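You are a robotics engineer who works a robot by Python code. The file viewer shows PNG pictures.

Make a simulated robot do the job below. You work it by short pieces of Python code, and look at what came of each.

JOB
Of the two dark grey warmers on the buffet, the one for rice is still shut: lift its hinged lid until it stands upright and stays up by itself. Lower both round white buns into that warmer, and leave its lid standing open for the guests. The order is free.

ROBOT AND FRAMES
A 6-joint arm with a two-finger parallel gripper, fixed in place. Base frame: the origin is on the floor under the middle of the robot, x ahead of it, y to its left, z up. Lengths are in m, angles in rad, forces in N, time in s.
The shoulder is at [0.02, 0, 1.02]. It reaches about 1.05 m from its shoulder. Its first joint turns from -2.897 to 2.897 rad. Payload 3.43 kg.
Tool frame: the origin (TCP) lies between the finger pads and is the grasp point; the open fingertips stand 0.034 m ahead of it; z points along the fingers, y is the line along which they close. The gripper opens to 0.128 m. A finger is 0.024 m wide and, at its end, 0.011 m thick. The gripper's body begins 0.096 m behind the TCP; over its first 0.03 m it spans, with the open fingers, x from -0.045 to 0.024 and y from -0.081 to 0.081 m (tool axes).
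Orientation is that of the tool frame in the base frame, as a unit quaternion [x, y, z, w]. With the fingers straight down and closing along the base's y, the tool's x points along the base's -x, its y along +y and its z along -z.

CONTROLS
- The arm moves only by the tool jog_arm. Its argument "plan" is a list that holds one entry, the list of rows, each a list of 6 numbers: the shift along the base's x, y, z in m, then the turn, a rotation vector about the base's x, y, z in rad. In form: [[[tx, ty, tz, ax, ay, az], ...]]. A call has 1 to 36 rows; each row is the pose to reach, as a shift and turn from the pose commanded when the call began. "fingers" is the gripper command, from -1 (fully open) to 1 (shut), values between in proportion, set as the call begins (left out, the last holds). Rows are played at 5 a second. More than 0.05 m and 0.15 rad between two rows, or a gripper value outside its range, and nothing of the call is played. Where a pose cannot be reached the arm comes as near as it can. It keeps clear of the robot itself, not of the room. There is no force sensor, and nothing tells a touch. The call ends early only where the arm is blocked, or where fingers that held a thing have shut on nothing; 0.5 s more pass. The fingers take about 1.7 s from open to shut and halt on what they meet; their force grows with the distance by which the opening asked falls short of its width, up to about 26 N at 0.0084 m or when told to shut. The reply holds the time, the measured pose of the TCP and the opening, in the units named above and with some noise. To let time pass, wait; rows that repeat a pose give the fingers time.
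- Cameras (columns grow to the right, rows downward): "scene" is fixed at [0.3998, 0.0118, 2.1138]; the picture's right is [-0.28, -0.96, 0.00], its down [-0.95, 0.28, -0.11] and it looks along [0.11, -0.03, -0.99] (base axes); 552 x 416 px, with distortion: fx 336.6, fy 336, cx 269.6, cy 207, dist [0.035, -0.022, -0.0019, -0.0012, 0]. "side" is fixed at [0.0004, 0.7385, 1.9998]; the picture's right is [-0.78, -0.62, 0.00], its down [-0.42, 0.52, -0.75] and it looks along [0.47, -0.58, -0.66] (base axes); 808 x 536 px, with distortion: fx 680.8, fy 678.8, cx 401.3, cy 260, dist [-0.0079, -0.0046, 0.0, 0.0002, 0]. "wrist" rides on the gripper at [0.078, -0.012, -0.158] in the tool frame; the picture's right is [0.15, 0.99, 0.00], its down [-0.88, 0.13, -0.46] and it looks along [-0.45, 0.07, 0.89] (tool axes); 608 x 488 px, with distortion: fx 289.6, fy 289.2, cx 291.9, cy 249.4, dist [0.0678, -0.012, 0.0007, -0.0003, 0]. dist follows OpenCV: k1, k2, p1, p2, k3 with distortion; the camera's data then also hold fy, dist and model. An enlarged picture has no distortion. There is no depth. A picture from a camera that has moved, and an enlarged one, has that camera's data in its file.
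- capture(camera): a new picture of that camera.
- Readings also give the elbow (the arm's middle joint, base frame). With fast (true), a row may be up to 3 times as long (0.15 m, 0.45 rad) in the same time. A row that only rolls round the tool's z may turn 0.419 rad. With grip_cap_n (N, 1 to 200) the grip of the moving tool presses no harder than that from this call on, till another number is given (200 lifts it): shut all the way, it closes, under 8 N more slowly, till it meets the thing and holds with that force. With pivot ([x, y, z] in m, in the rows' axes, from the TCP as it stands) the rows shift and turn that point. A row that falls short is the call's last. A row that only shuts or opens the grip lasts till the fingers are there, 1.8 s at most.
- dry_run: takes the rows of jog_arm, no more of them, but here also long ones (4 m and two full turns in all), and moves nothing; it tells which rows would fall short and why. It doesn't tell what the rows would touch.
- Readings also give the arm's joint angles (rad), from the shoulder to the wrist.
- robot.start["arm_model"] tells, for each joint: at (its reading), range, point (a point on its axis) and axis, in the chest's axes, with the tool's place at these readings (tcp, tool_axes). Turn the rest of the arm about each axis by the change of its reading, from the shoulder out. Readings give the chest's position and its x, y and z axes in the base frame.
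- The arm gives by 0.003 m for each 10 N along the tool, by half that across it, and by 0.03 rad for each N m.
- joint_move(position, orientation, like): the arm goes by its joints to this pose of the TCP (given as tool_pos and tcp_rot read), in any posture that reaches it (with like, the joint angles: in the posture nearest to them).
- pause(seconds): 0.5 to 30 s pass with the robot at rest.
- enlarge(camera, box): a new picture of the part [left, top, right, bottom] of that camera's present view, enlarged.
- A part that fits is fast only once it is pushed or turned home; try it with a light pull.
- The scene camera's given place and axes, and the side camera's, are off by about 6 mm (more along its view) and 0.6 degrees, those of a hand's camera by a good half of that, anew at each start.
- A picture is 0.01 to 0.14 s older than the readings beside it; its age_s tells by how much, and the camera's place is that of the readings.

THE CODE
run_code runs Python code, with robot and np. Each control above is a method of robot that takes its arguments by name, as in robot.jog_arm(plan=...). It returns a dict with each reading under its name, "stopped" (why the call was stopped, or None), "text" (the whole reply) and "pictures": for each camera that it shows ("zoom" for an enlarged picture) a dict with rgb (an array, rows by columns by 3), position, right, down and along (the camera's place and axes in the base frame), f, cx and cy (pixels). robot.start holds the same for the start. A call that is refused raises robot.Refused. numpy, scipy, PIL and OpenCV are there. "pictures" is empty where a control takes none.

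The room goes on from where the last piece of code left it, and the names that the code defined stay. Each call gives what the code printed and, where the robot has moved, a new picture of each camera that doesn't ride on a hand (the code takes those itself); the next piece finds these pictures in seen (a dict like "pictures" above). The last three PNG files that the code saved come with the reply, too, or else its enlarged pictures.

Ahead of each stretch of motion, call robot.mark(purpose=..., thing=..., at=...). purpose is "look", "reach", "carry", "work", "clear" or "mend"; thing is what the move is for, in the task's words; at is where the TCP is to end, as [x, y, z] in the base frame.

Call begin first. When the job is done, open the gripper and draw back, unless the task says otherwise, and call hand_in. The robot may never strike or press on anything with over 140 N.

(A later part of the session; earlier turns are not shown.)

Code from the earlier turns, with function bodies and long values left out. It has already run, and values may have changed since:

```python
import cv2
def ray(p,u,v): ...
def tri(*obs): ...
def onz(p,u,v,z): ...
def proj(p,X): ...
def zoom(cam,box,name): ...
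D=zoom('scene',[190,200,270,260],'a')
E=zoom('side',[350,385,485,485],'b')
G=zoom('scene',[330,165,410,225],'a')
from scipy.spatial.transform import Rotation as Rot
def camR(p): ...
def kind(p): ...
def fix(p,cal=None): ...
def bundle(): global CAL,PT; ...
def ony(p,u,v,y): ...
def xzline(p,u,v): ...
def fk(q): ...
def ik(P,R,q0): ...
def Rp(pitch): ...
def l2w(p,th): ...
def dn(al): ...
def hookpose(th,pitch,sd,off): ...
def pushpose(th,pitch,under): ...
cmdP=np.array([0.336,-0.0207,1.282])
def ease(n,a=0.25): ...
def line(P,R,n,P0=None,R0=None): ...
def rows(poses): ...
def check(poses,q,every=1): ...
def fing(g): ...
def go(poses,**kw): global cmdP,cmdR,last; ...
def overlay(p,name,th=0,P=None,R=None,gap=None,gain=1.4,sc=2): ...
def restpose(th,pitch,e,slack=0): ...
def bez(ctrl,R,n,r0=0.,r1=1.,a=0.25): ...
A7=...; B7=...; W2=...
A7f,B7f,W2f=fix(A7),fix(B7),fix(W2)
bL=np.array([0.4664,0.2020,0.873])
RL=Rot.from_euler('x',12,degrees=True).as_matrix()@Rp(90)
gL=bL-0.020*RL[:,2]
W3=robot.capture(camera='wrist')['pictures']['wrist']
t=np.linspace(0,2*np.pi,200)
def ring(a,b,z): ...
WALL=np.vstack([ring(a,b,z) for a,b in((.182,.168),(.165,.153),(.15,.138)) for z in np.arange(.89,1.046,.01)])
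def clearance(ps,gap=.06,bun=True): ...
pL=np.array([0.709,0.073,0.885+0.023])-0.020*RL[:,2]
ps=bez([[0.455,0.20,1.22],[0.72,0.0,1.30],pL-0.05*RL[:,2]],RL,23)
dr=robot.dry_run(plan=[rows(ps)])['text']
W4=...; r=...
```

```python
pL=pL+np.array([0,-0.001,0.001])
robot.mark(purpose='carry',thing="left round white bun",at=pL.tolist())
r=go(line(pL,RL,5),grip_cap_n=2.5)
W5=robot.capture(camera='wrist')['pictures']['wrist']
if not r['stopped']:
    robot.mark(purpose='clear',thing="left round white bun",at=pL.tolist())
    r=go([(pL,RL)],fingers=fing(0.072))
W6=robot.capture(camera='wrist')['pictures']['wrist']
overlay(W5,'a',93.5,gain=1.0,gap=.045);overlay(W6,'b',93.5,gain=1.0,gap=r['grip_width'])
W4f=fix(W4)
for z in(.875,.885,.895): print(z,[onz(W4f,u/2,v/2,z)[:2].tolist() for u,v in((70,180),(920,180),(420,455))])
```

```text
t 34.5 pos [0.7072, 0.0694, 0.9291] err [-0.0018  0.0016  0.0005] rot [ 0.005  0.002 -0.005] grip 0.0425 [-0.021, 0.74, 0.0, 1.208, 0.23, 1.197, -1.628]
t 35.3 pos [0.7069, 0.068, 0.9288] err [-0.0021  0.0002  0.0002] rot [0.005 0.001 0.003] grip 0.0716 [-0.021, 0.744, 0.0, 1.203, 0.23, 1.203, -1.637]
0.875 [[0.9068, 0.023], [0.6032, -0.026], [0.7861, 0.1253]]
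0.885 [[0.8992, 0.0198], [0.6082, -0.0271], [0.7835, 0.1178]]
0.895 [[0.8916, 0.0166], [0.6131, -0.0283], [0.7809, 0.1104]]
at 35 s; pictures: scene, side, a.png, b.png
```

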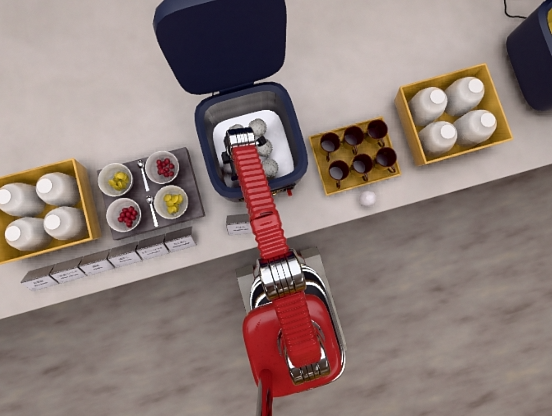

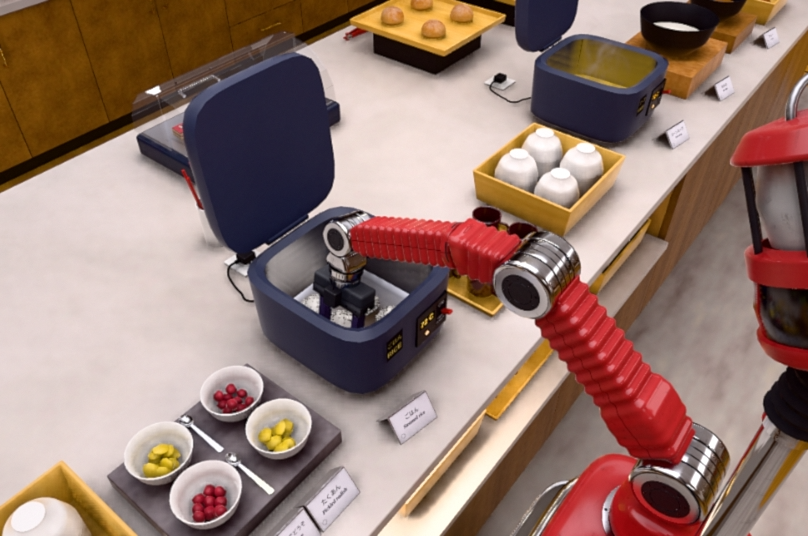

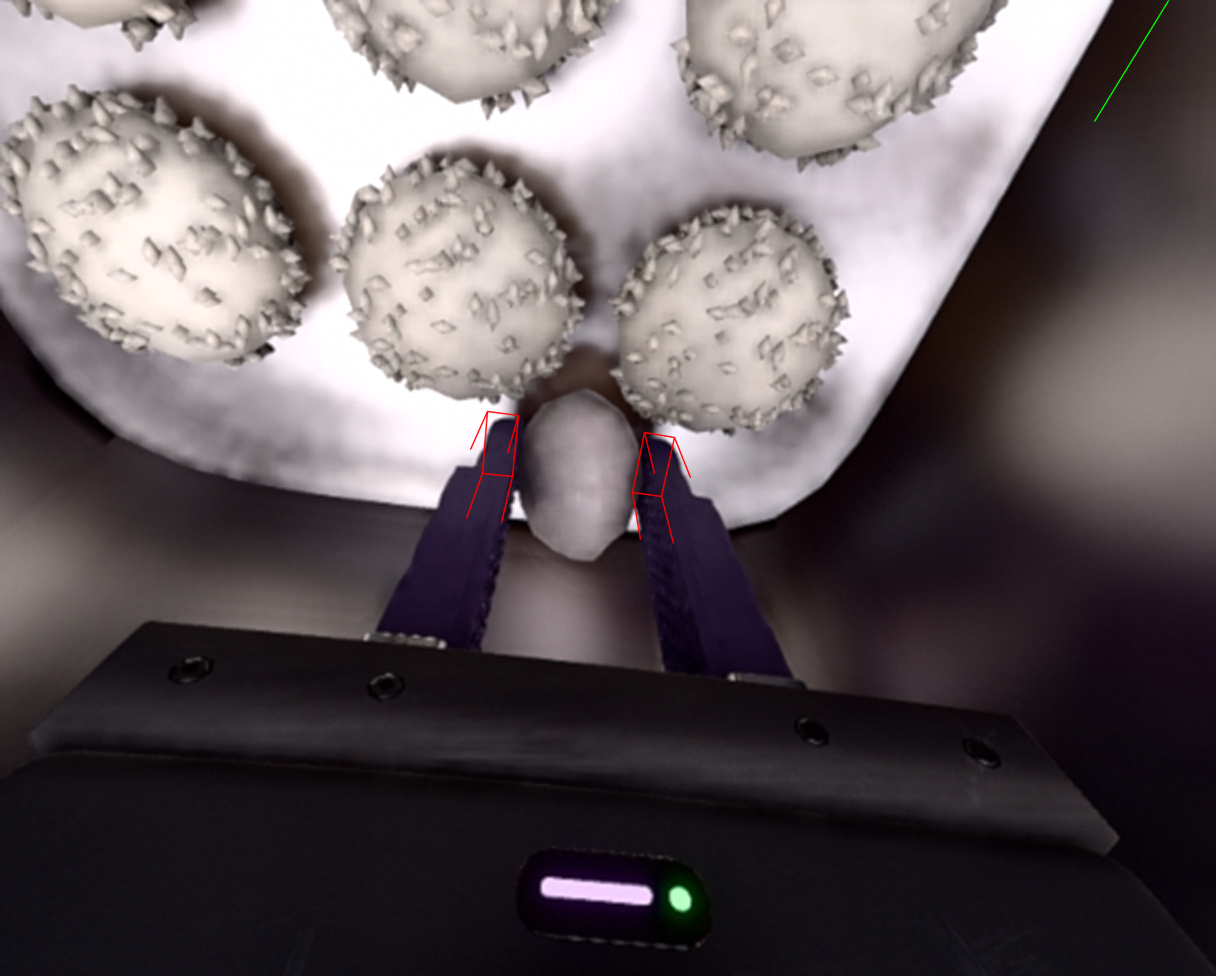

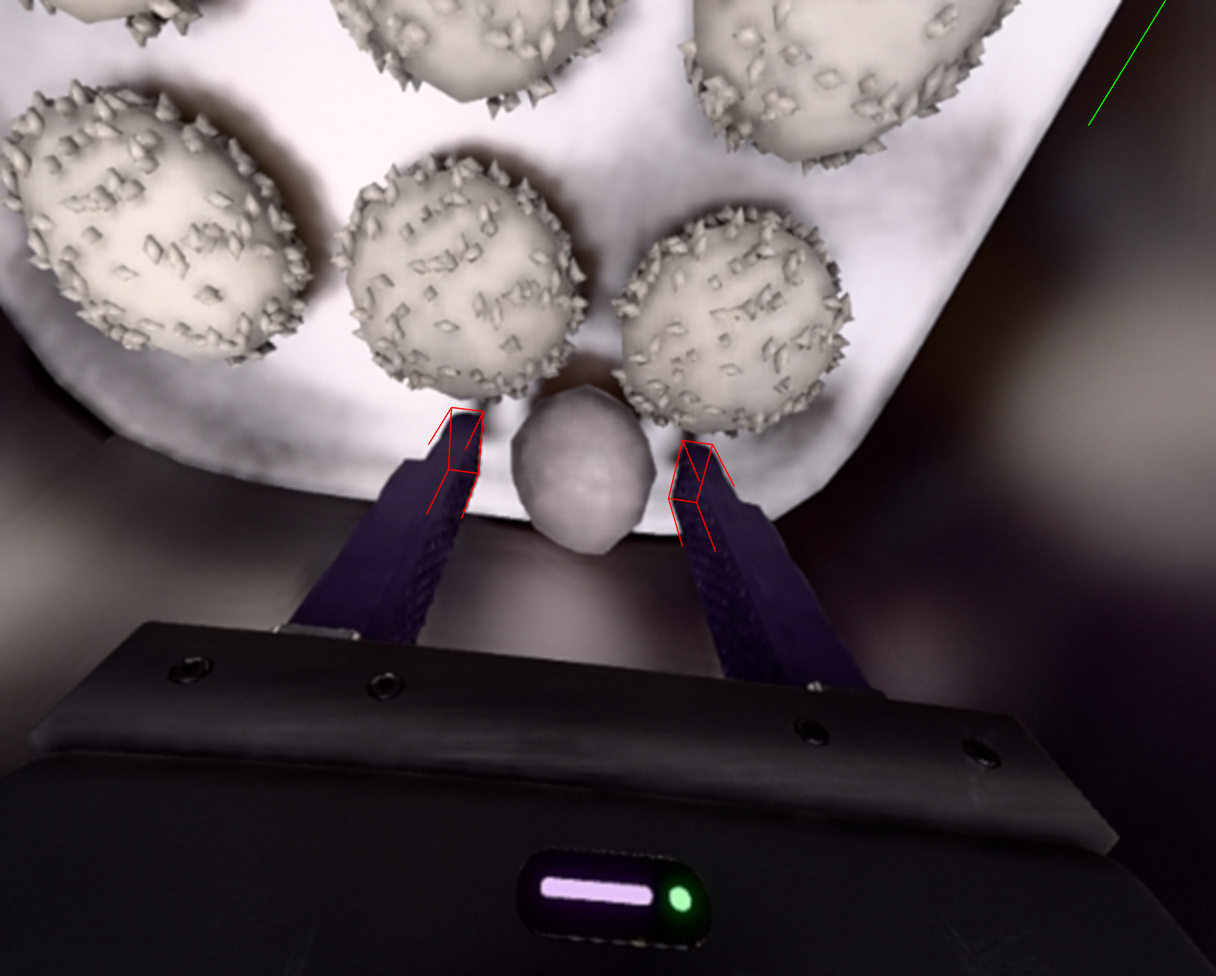

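```python
Gf=fix(G)
ol=np.array([onz(Gf,u,v,.873)[:2] for u,v in((240,180),(268,177),(300,188),(318,214),(316,244),(303,270),(277,284),(246,286),(219,275),(199,250),(201,219),(214,193))])
el=cv2.fitEllipse((ol*1000).astype(np.float32));print(el)
bR=np.array([*PT['bunR'][:2],0.873])
RR=Rot.from_quat([0,1,0,0]).as_matrix()
gR=bR+[0,0,0.019]
up=cmdP-0.06*RL[:,2]
robot.mark(purpose='clear',thing="left round white bun",at=up.tolist())
r=go(line(up,RL,4))
ps=bez([[0.73,0.0,1.30],[0.44,-0.40,1.28],[bR[0],bR[1],0.96]],RR,25,0.12,0.9)
print(clearance(ps,.09,False),max(p[0][2] for p in ps))
dr=robot.dry_run(plan=[rows(ps)])['text'];print(dr)
if 'every row' in dr and clearance(ps,.09,False).min()>0.015:
    robot.mark(purpose='reach',thing="right round white bun",at=gR.tolist())
    r=go(ps,fingers=fing(0.084))
    W7=robot.capture(camera='wrist')['pictures']['wrist'];overlay(W7,'a',93.5,gain=1.0,gap=r['grip_width'])
    A9=zoom('scene',[185,80,325,205],'b')
```

```text
((463.1088562011719, -384.7210693359375), (59.7197380065918, 66.93186950683594), 2.363957405090332)
t 36.6 pos [0.7087, 0.0568, 0.9872] err [-0.0003  0.0014 -0.0001] rot [0.005 0.001 0.003] grip 0.0716 [-0.005, 0.707, 0.0, 1.119, 0.222, 1.321, -1.625]
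max step 0.038 0.12376153241183827
[1.    0.036 0.048 0.109] 1.2110719962856007
every row is in reach
t 41.9 pos [0.4619, -0.384, 0.9607] err [-0.0015  0.0003  0.0007] rot [ 0.002 -0.     0.   ] grip 0.0836 [0.716, 0.45, 0.0, 1.593, 0.002, 1.098, -0.717]
at 42 s; pictures: scene, side, a.png, b.png
```

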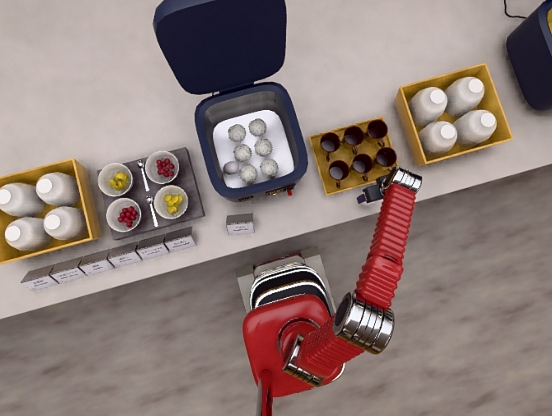

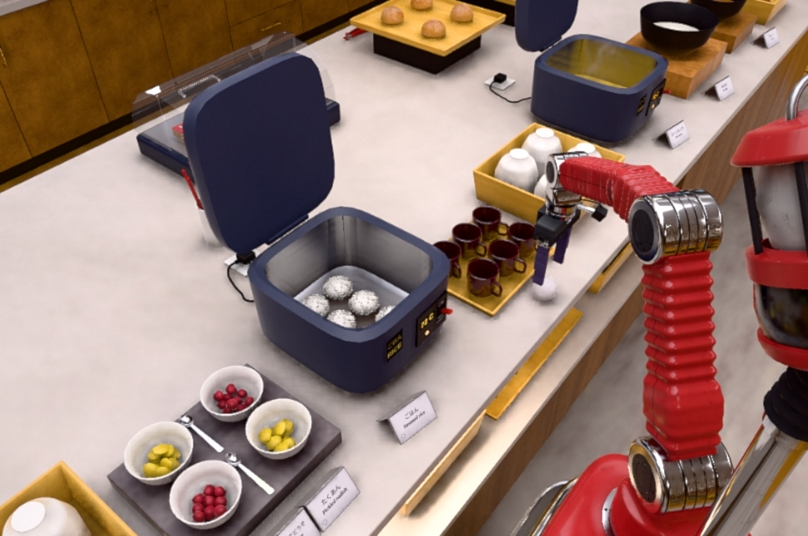

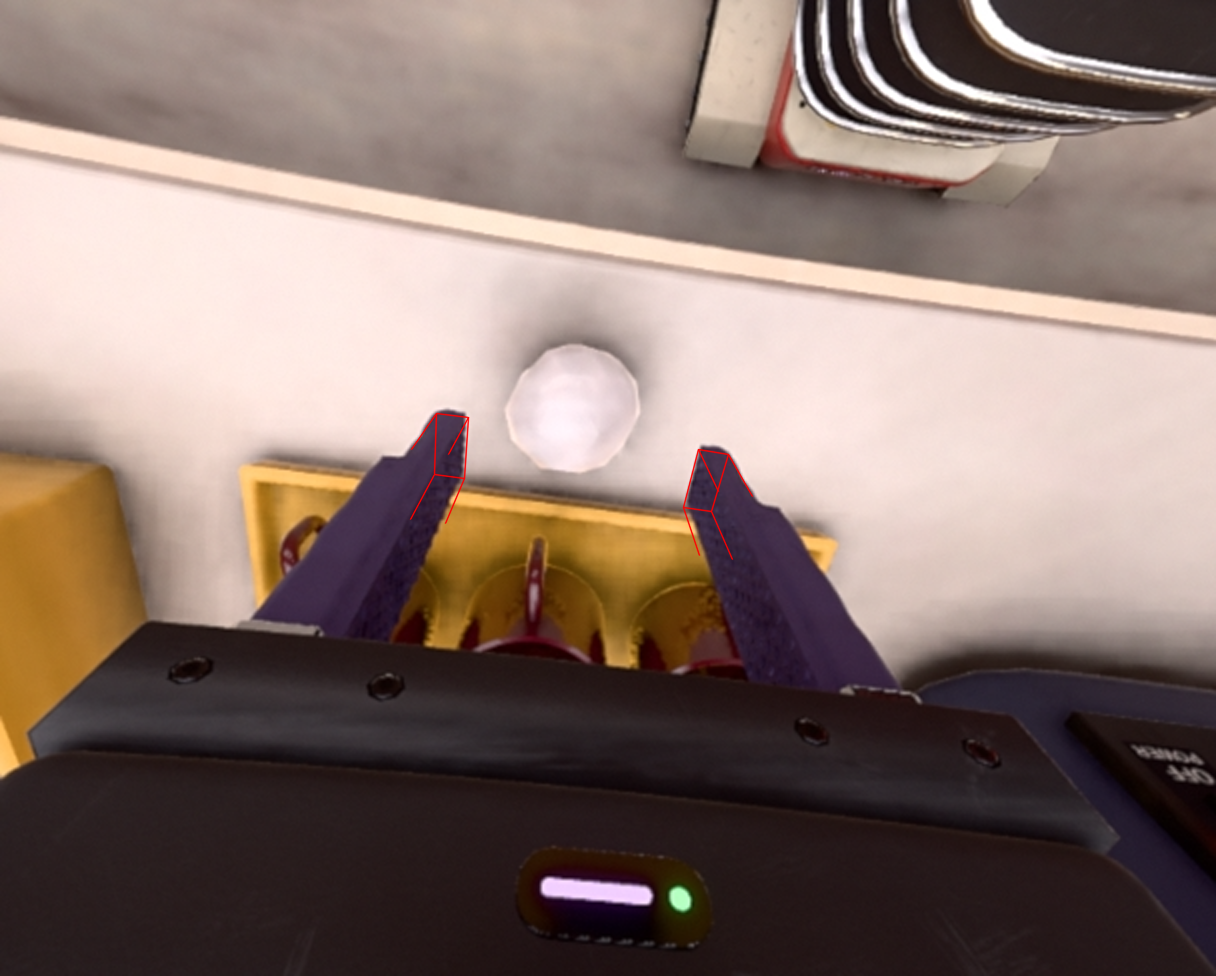

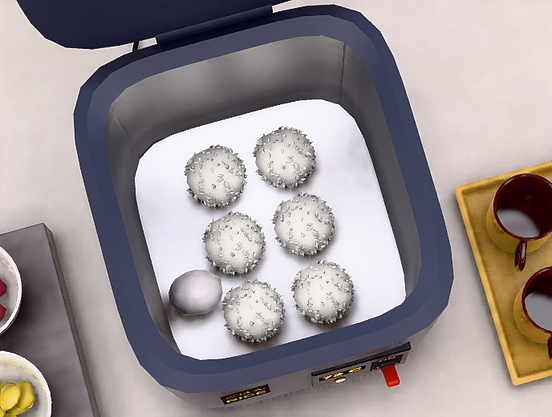

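```python
W7f=fix(W7);c=onz(W7f,286.5,204,.873);print(c,[onz(W7f,u/2,v/2,.873) for u,v in((506,405),(640,410))])
gR=np.array([(c[0]+bR[0])/2,(c[1]+bR[1])/2,0.892])
robot.mark(purpose='reach',thing="right round white bun",at=gR.tolist())
r=go(line(gR,RR,6))
if not r['stopped']:
    r=go([(gR,RR)],fingers=fing(0.050),grip_cap_n=4.5)
W8=robot.capture(camera='wrist')['pictures']['wrist'];overlay(W8,'a',93.5,gain=1.0,gap=r['grip_width'])
B9=zoom('side',[480,240,615,330],'b')
```

```text
[ 0.4602 -0.3877  0.873 ] [array([ 0.4633, -0.4174,  0.873 ]), array([ 0.4567, -0.3579,  0.873 ])]
t 43.6 pos [0.4609, -0.3865, 0.8946] err [-0.0009 -0.0005  0.0026] rot [ 0.004  0.    -0.   ] grip 0.0836 [0.721, 0.527, 0.0, 1.656, 0.002, 0.96, -0.723]
t 46.2 pos [0.4614, -0.3862, 0.8947] err [-0.0004 -0.0002  0.0027] rot [0.002 0.002 0.   ] grip 0.0549 [0.719, 0.529, 0.0, 1.653, 0.0, 0.963, -0.719]
at 46 s; pictures: scene, side, a.png, b.png
```

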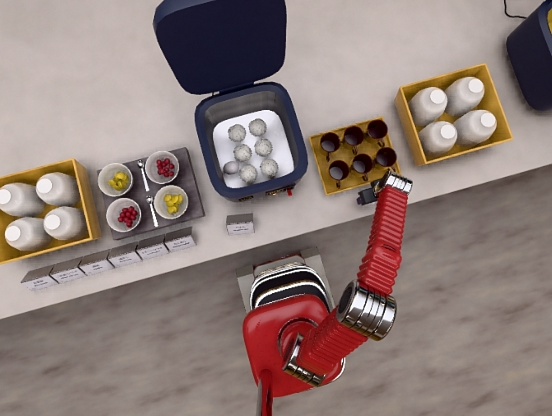

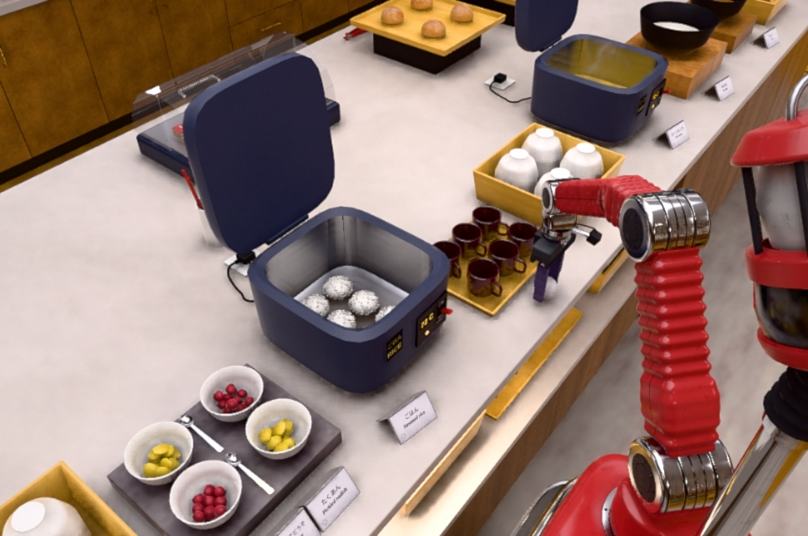

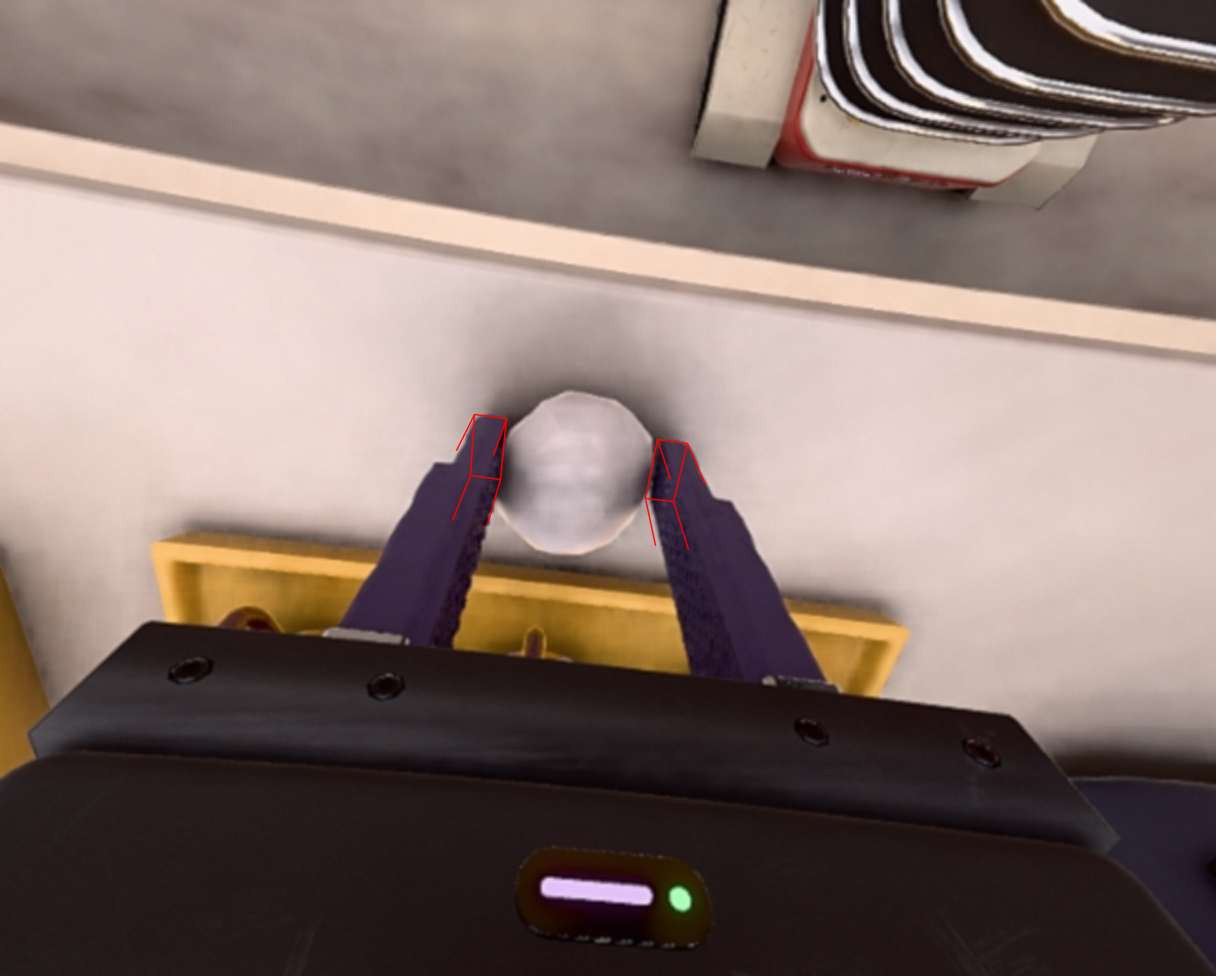

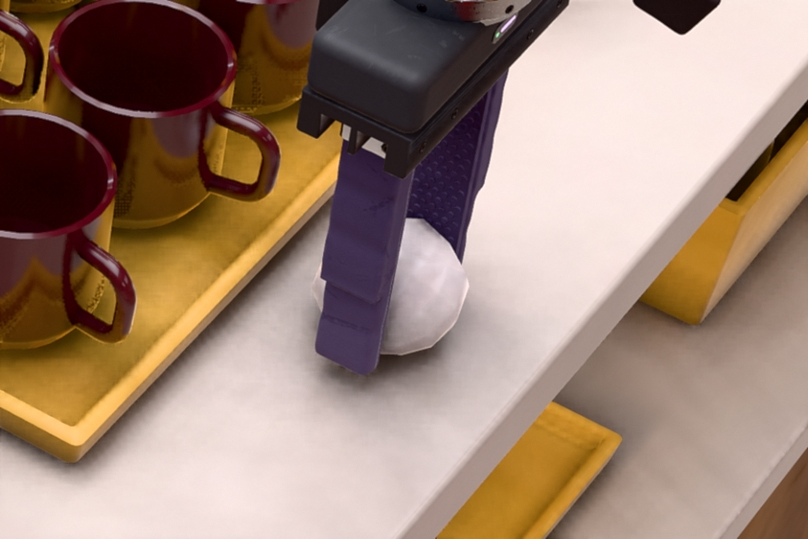

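```python
RP=Rot.from_euler('x',-6,degrees=True).as_matrix()@Rp(90)
pR=np.array([0.710,-0.119,0.908])-0.020*RP[:,2]
ps=bez([[0.45,-0.40,1.25],[0.725,-0.05,1.33],pR],RP,29,0.08,0.75,a=0.3)
print(clearance(ps),clearance([(pR,RP)],.078),max(p[0][2] for p in ps),[p[0].round(3).tolist() for p in ps[4:10]])
dr=robot.dry_run(plan=[rows(ps)])['text'];print(dr)
if 'every row' in dr and clearance(ps).min()>0.006:
    robot.mark(purpose='carry',thing="right round white bun",at=pR.tolist())
    r=go(ps)
    W9=robot.capture(camera='wrist')['pictures']['wrist'];overlay(W9,'a',93.5,gain=1.0,gap=r['grip_width'])
    B9=zoom('side',[300,230,450,350],'b')
```

```text
max step 0.034 0.12933828346173598
[0.009 0.026 0.012 0.036] [0.009 0.024 0.012 0.036] 1.1957025715496143 [[0.463, -0.384, 0.964], [0.466, -0.38, 0.992], [0.471, -0.374, 1.022], [0.479, -0.364, 1.053], [0.488, -0.352, 1.083], [0.5, -0.337, 1.111]]
every row is in reach
t 52.5 pos [0.7094, -0.1148, 0.9295] err [-0.0006  0.0021  0.0016] rot [ 0.001  0.001 -0.004] grip 0.0511 [0.131, 0.763, 0.0, 1.159, -0.11, 1.21, -1.66]
at 53 s; pictures: scene, side, a.png, b.png
```

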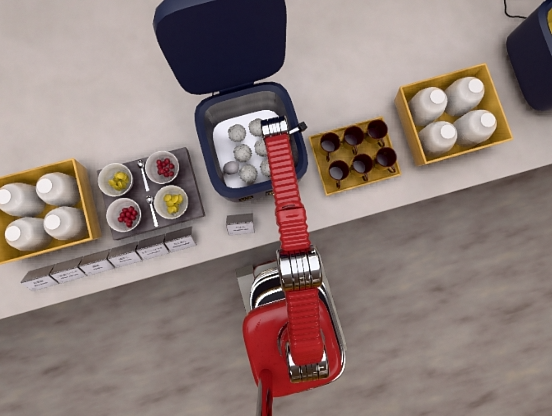

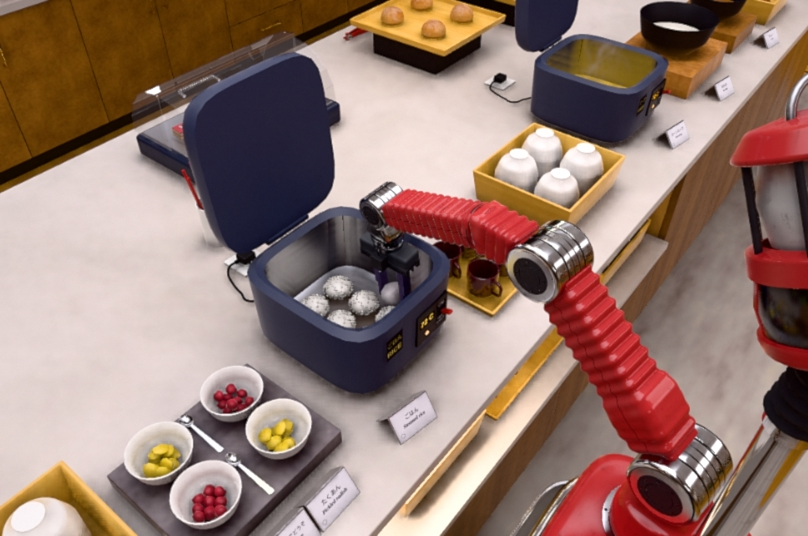

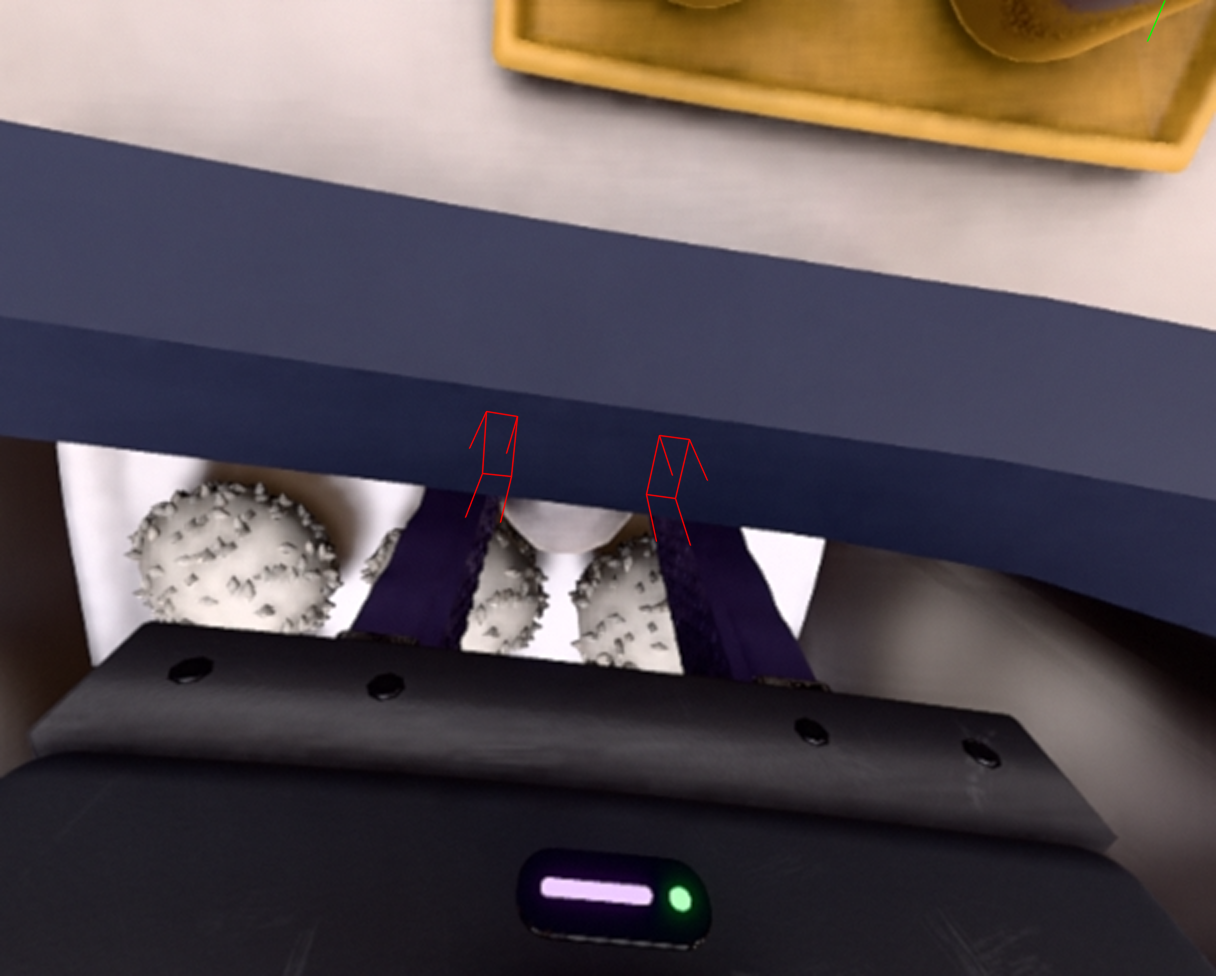

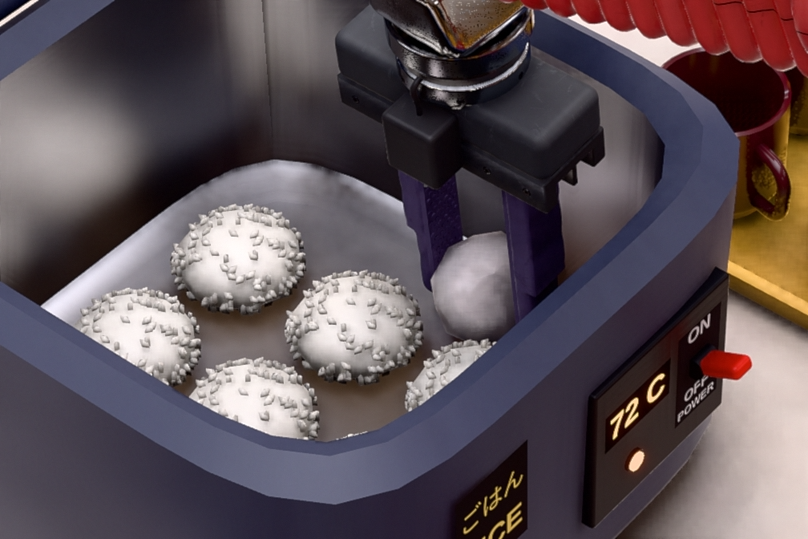

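```python
end=np.array([0.46,-0.10,1.25])
robot.mark(purpose='clear',thing="right round white bun",at=end.tolist())
r=go([(pR,RP)],fingers=fing(0.080))
ps=bez([[0.715,-0.095,1.15],[0.70,-0.09,1.27],end],Rp(90),17,0.3,1.0)
print(clearance(ps,.085,False))
dr=robot.dry_run(plan=[rows(ps)])['text'];print(dr)
if 'every row' in dr and r['grip_width']>0.07:
    r=go(ps)
A9=zoom('scene',[170,40,330,215],'a')
B9=zoom('side',[170,30,380,270],'b');overlay(B9,'b',93.5,gain=1.5)
B10=zoom('side',[240,200,480,400],'c')
```

```text
t 53.5 pos [0.7093, -0.1156, 0.9294] err [-0.0007  0.0013  0.0015] rot [ 0.001  0.001 -0.004] grip 0.0803 [0.129, 0.763, 0.0, 1.157, -0.11, 1.213, -1.66]
max step 0.036 0.013411649588269185
[1.    0.023 0.012 0.043]
every row is in reach
t 57.4 pos [0.4582, -0.1014, 1.2494] err [-0.0018 -0.0014 -0.0006] rot [ 0.004  0.001 -0.003] grip 0.0803 [0.229, 0.04, 0.0, 1.419, 0.003, 1.686, -1.798]
at 57 s; pictures: scene, side, a.png, b.png, c.png
```

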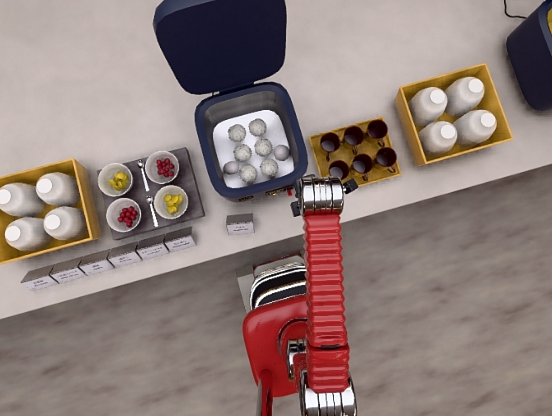

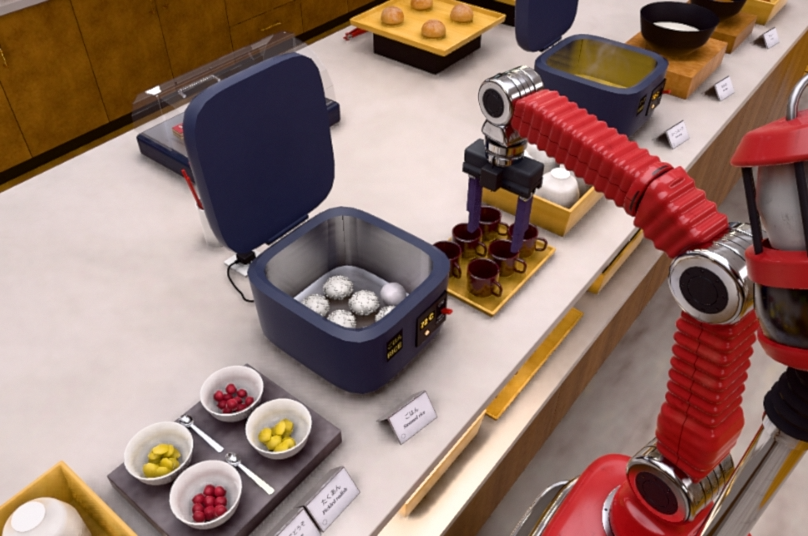

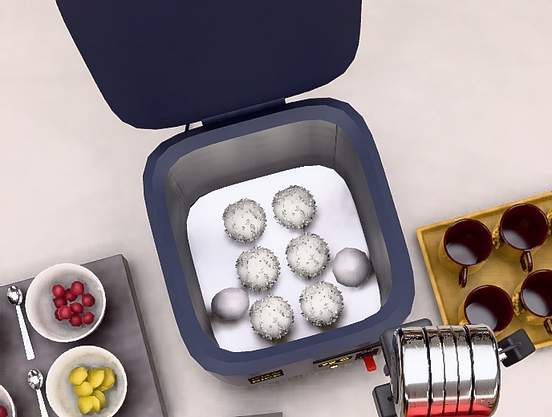

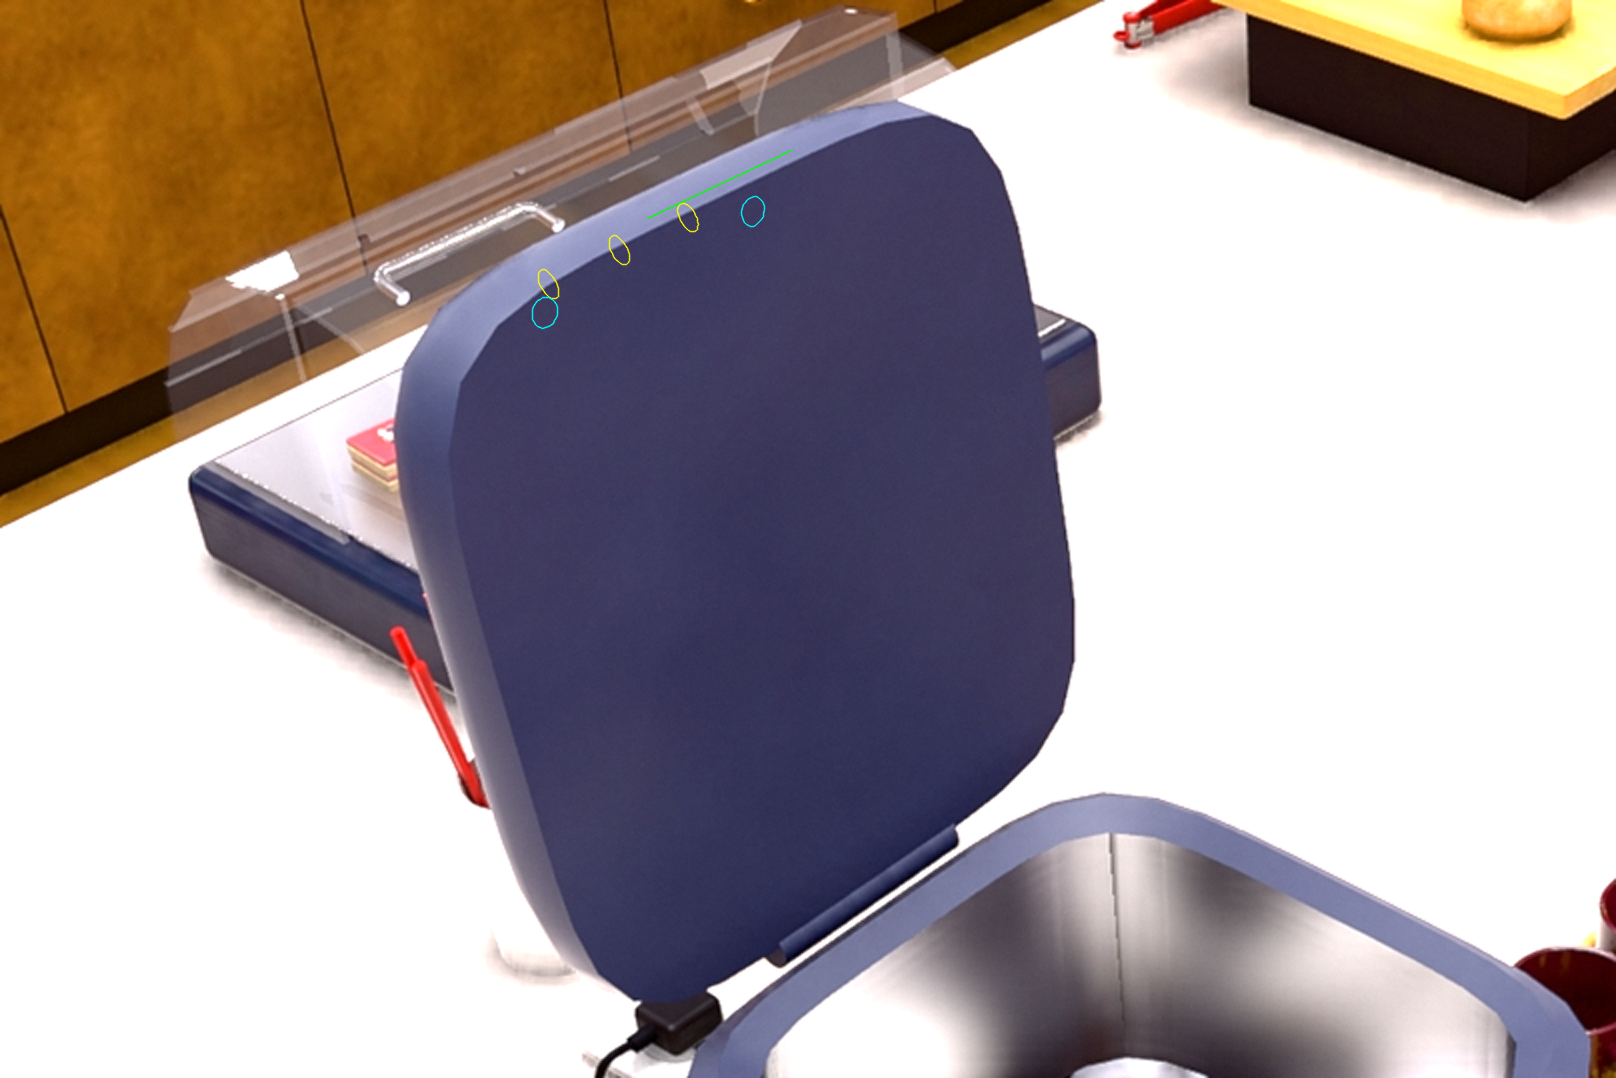

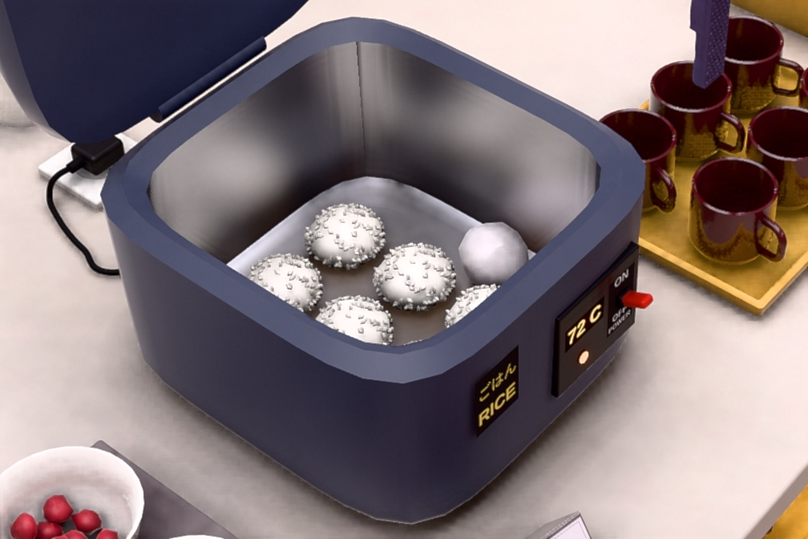

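Request:
hand_in()

```text
Handed in.
```

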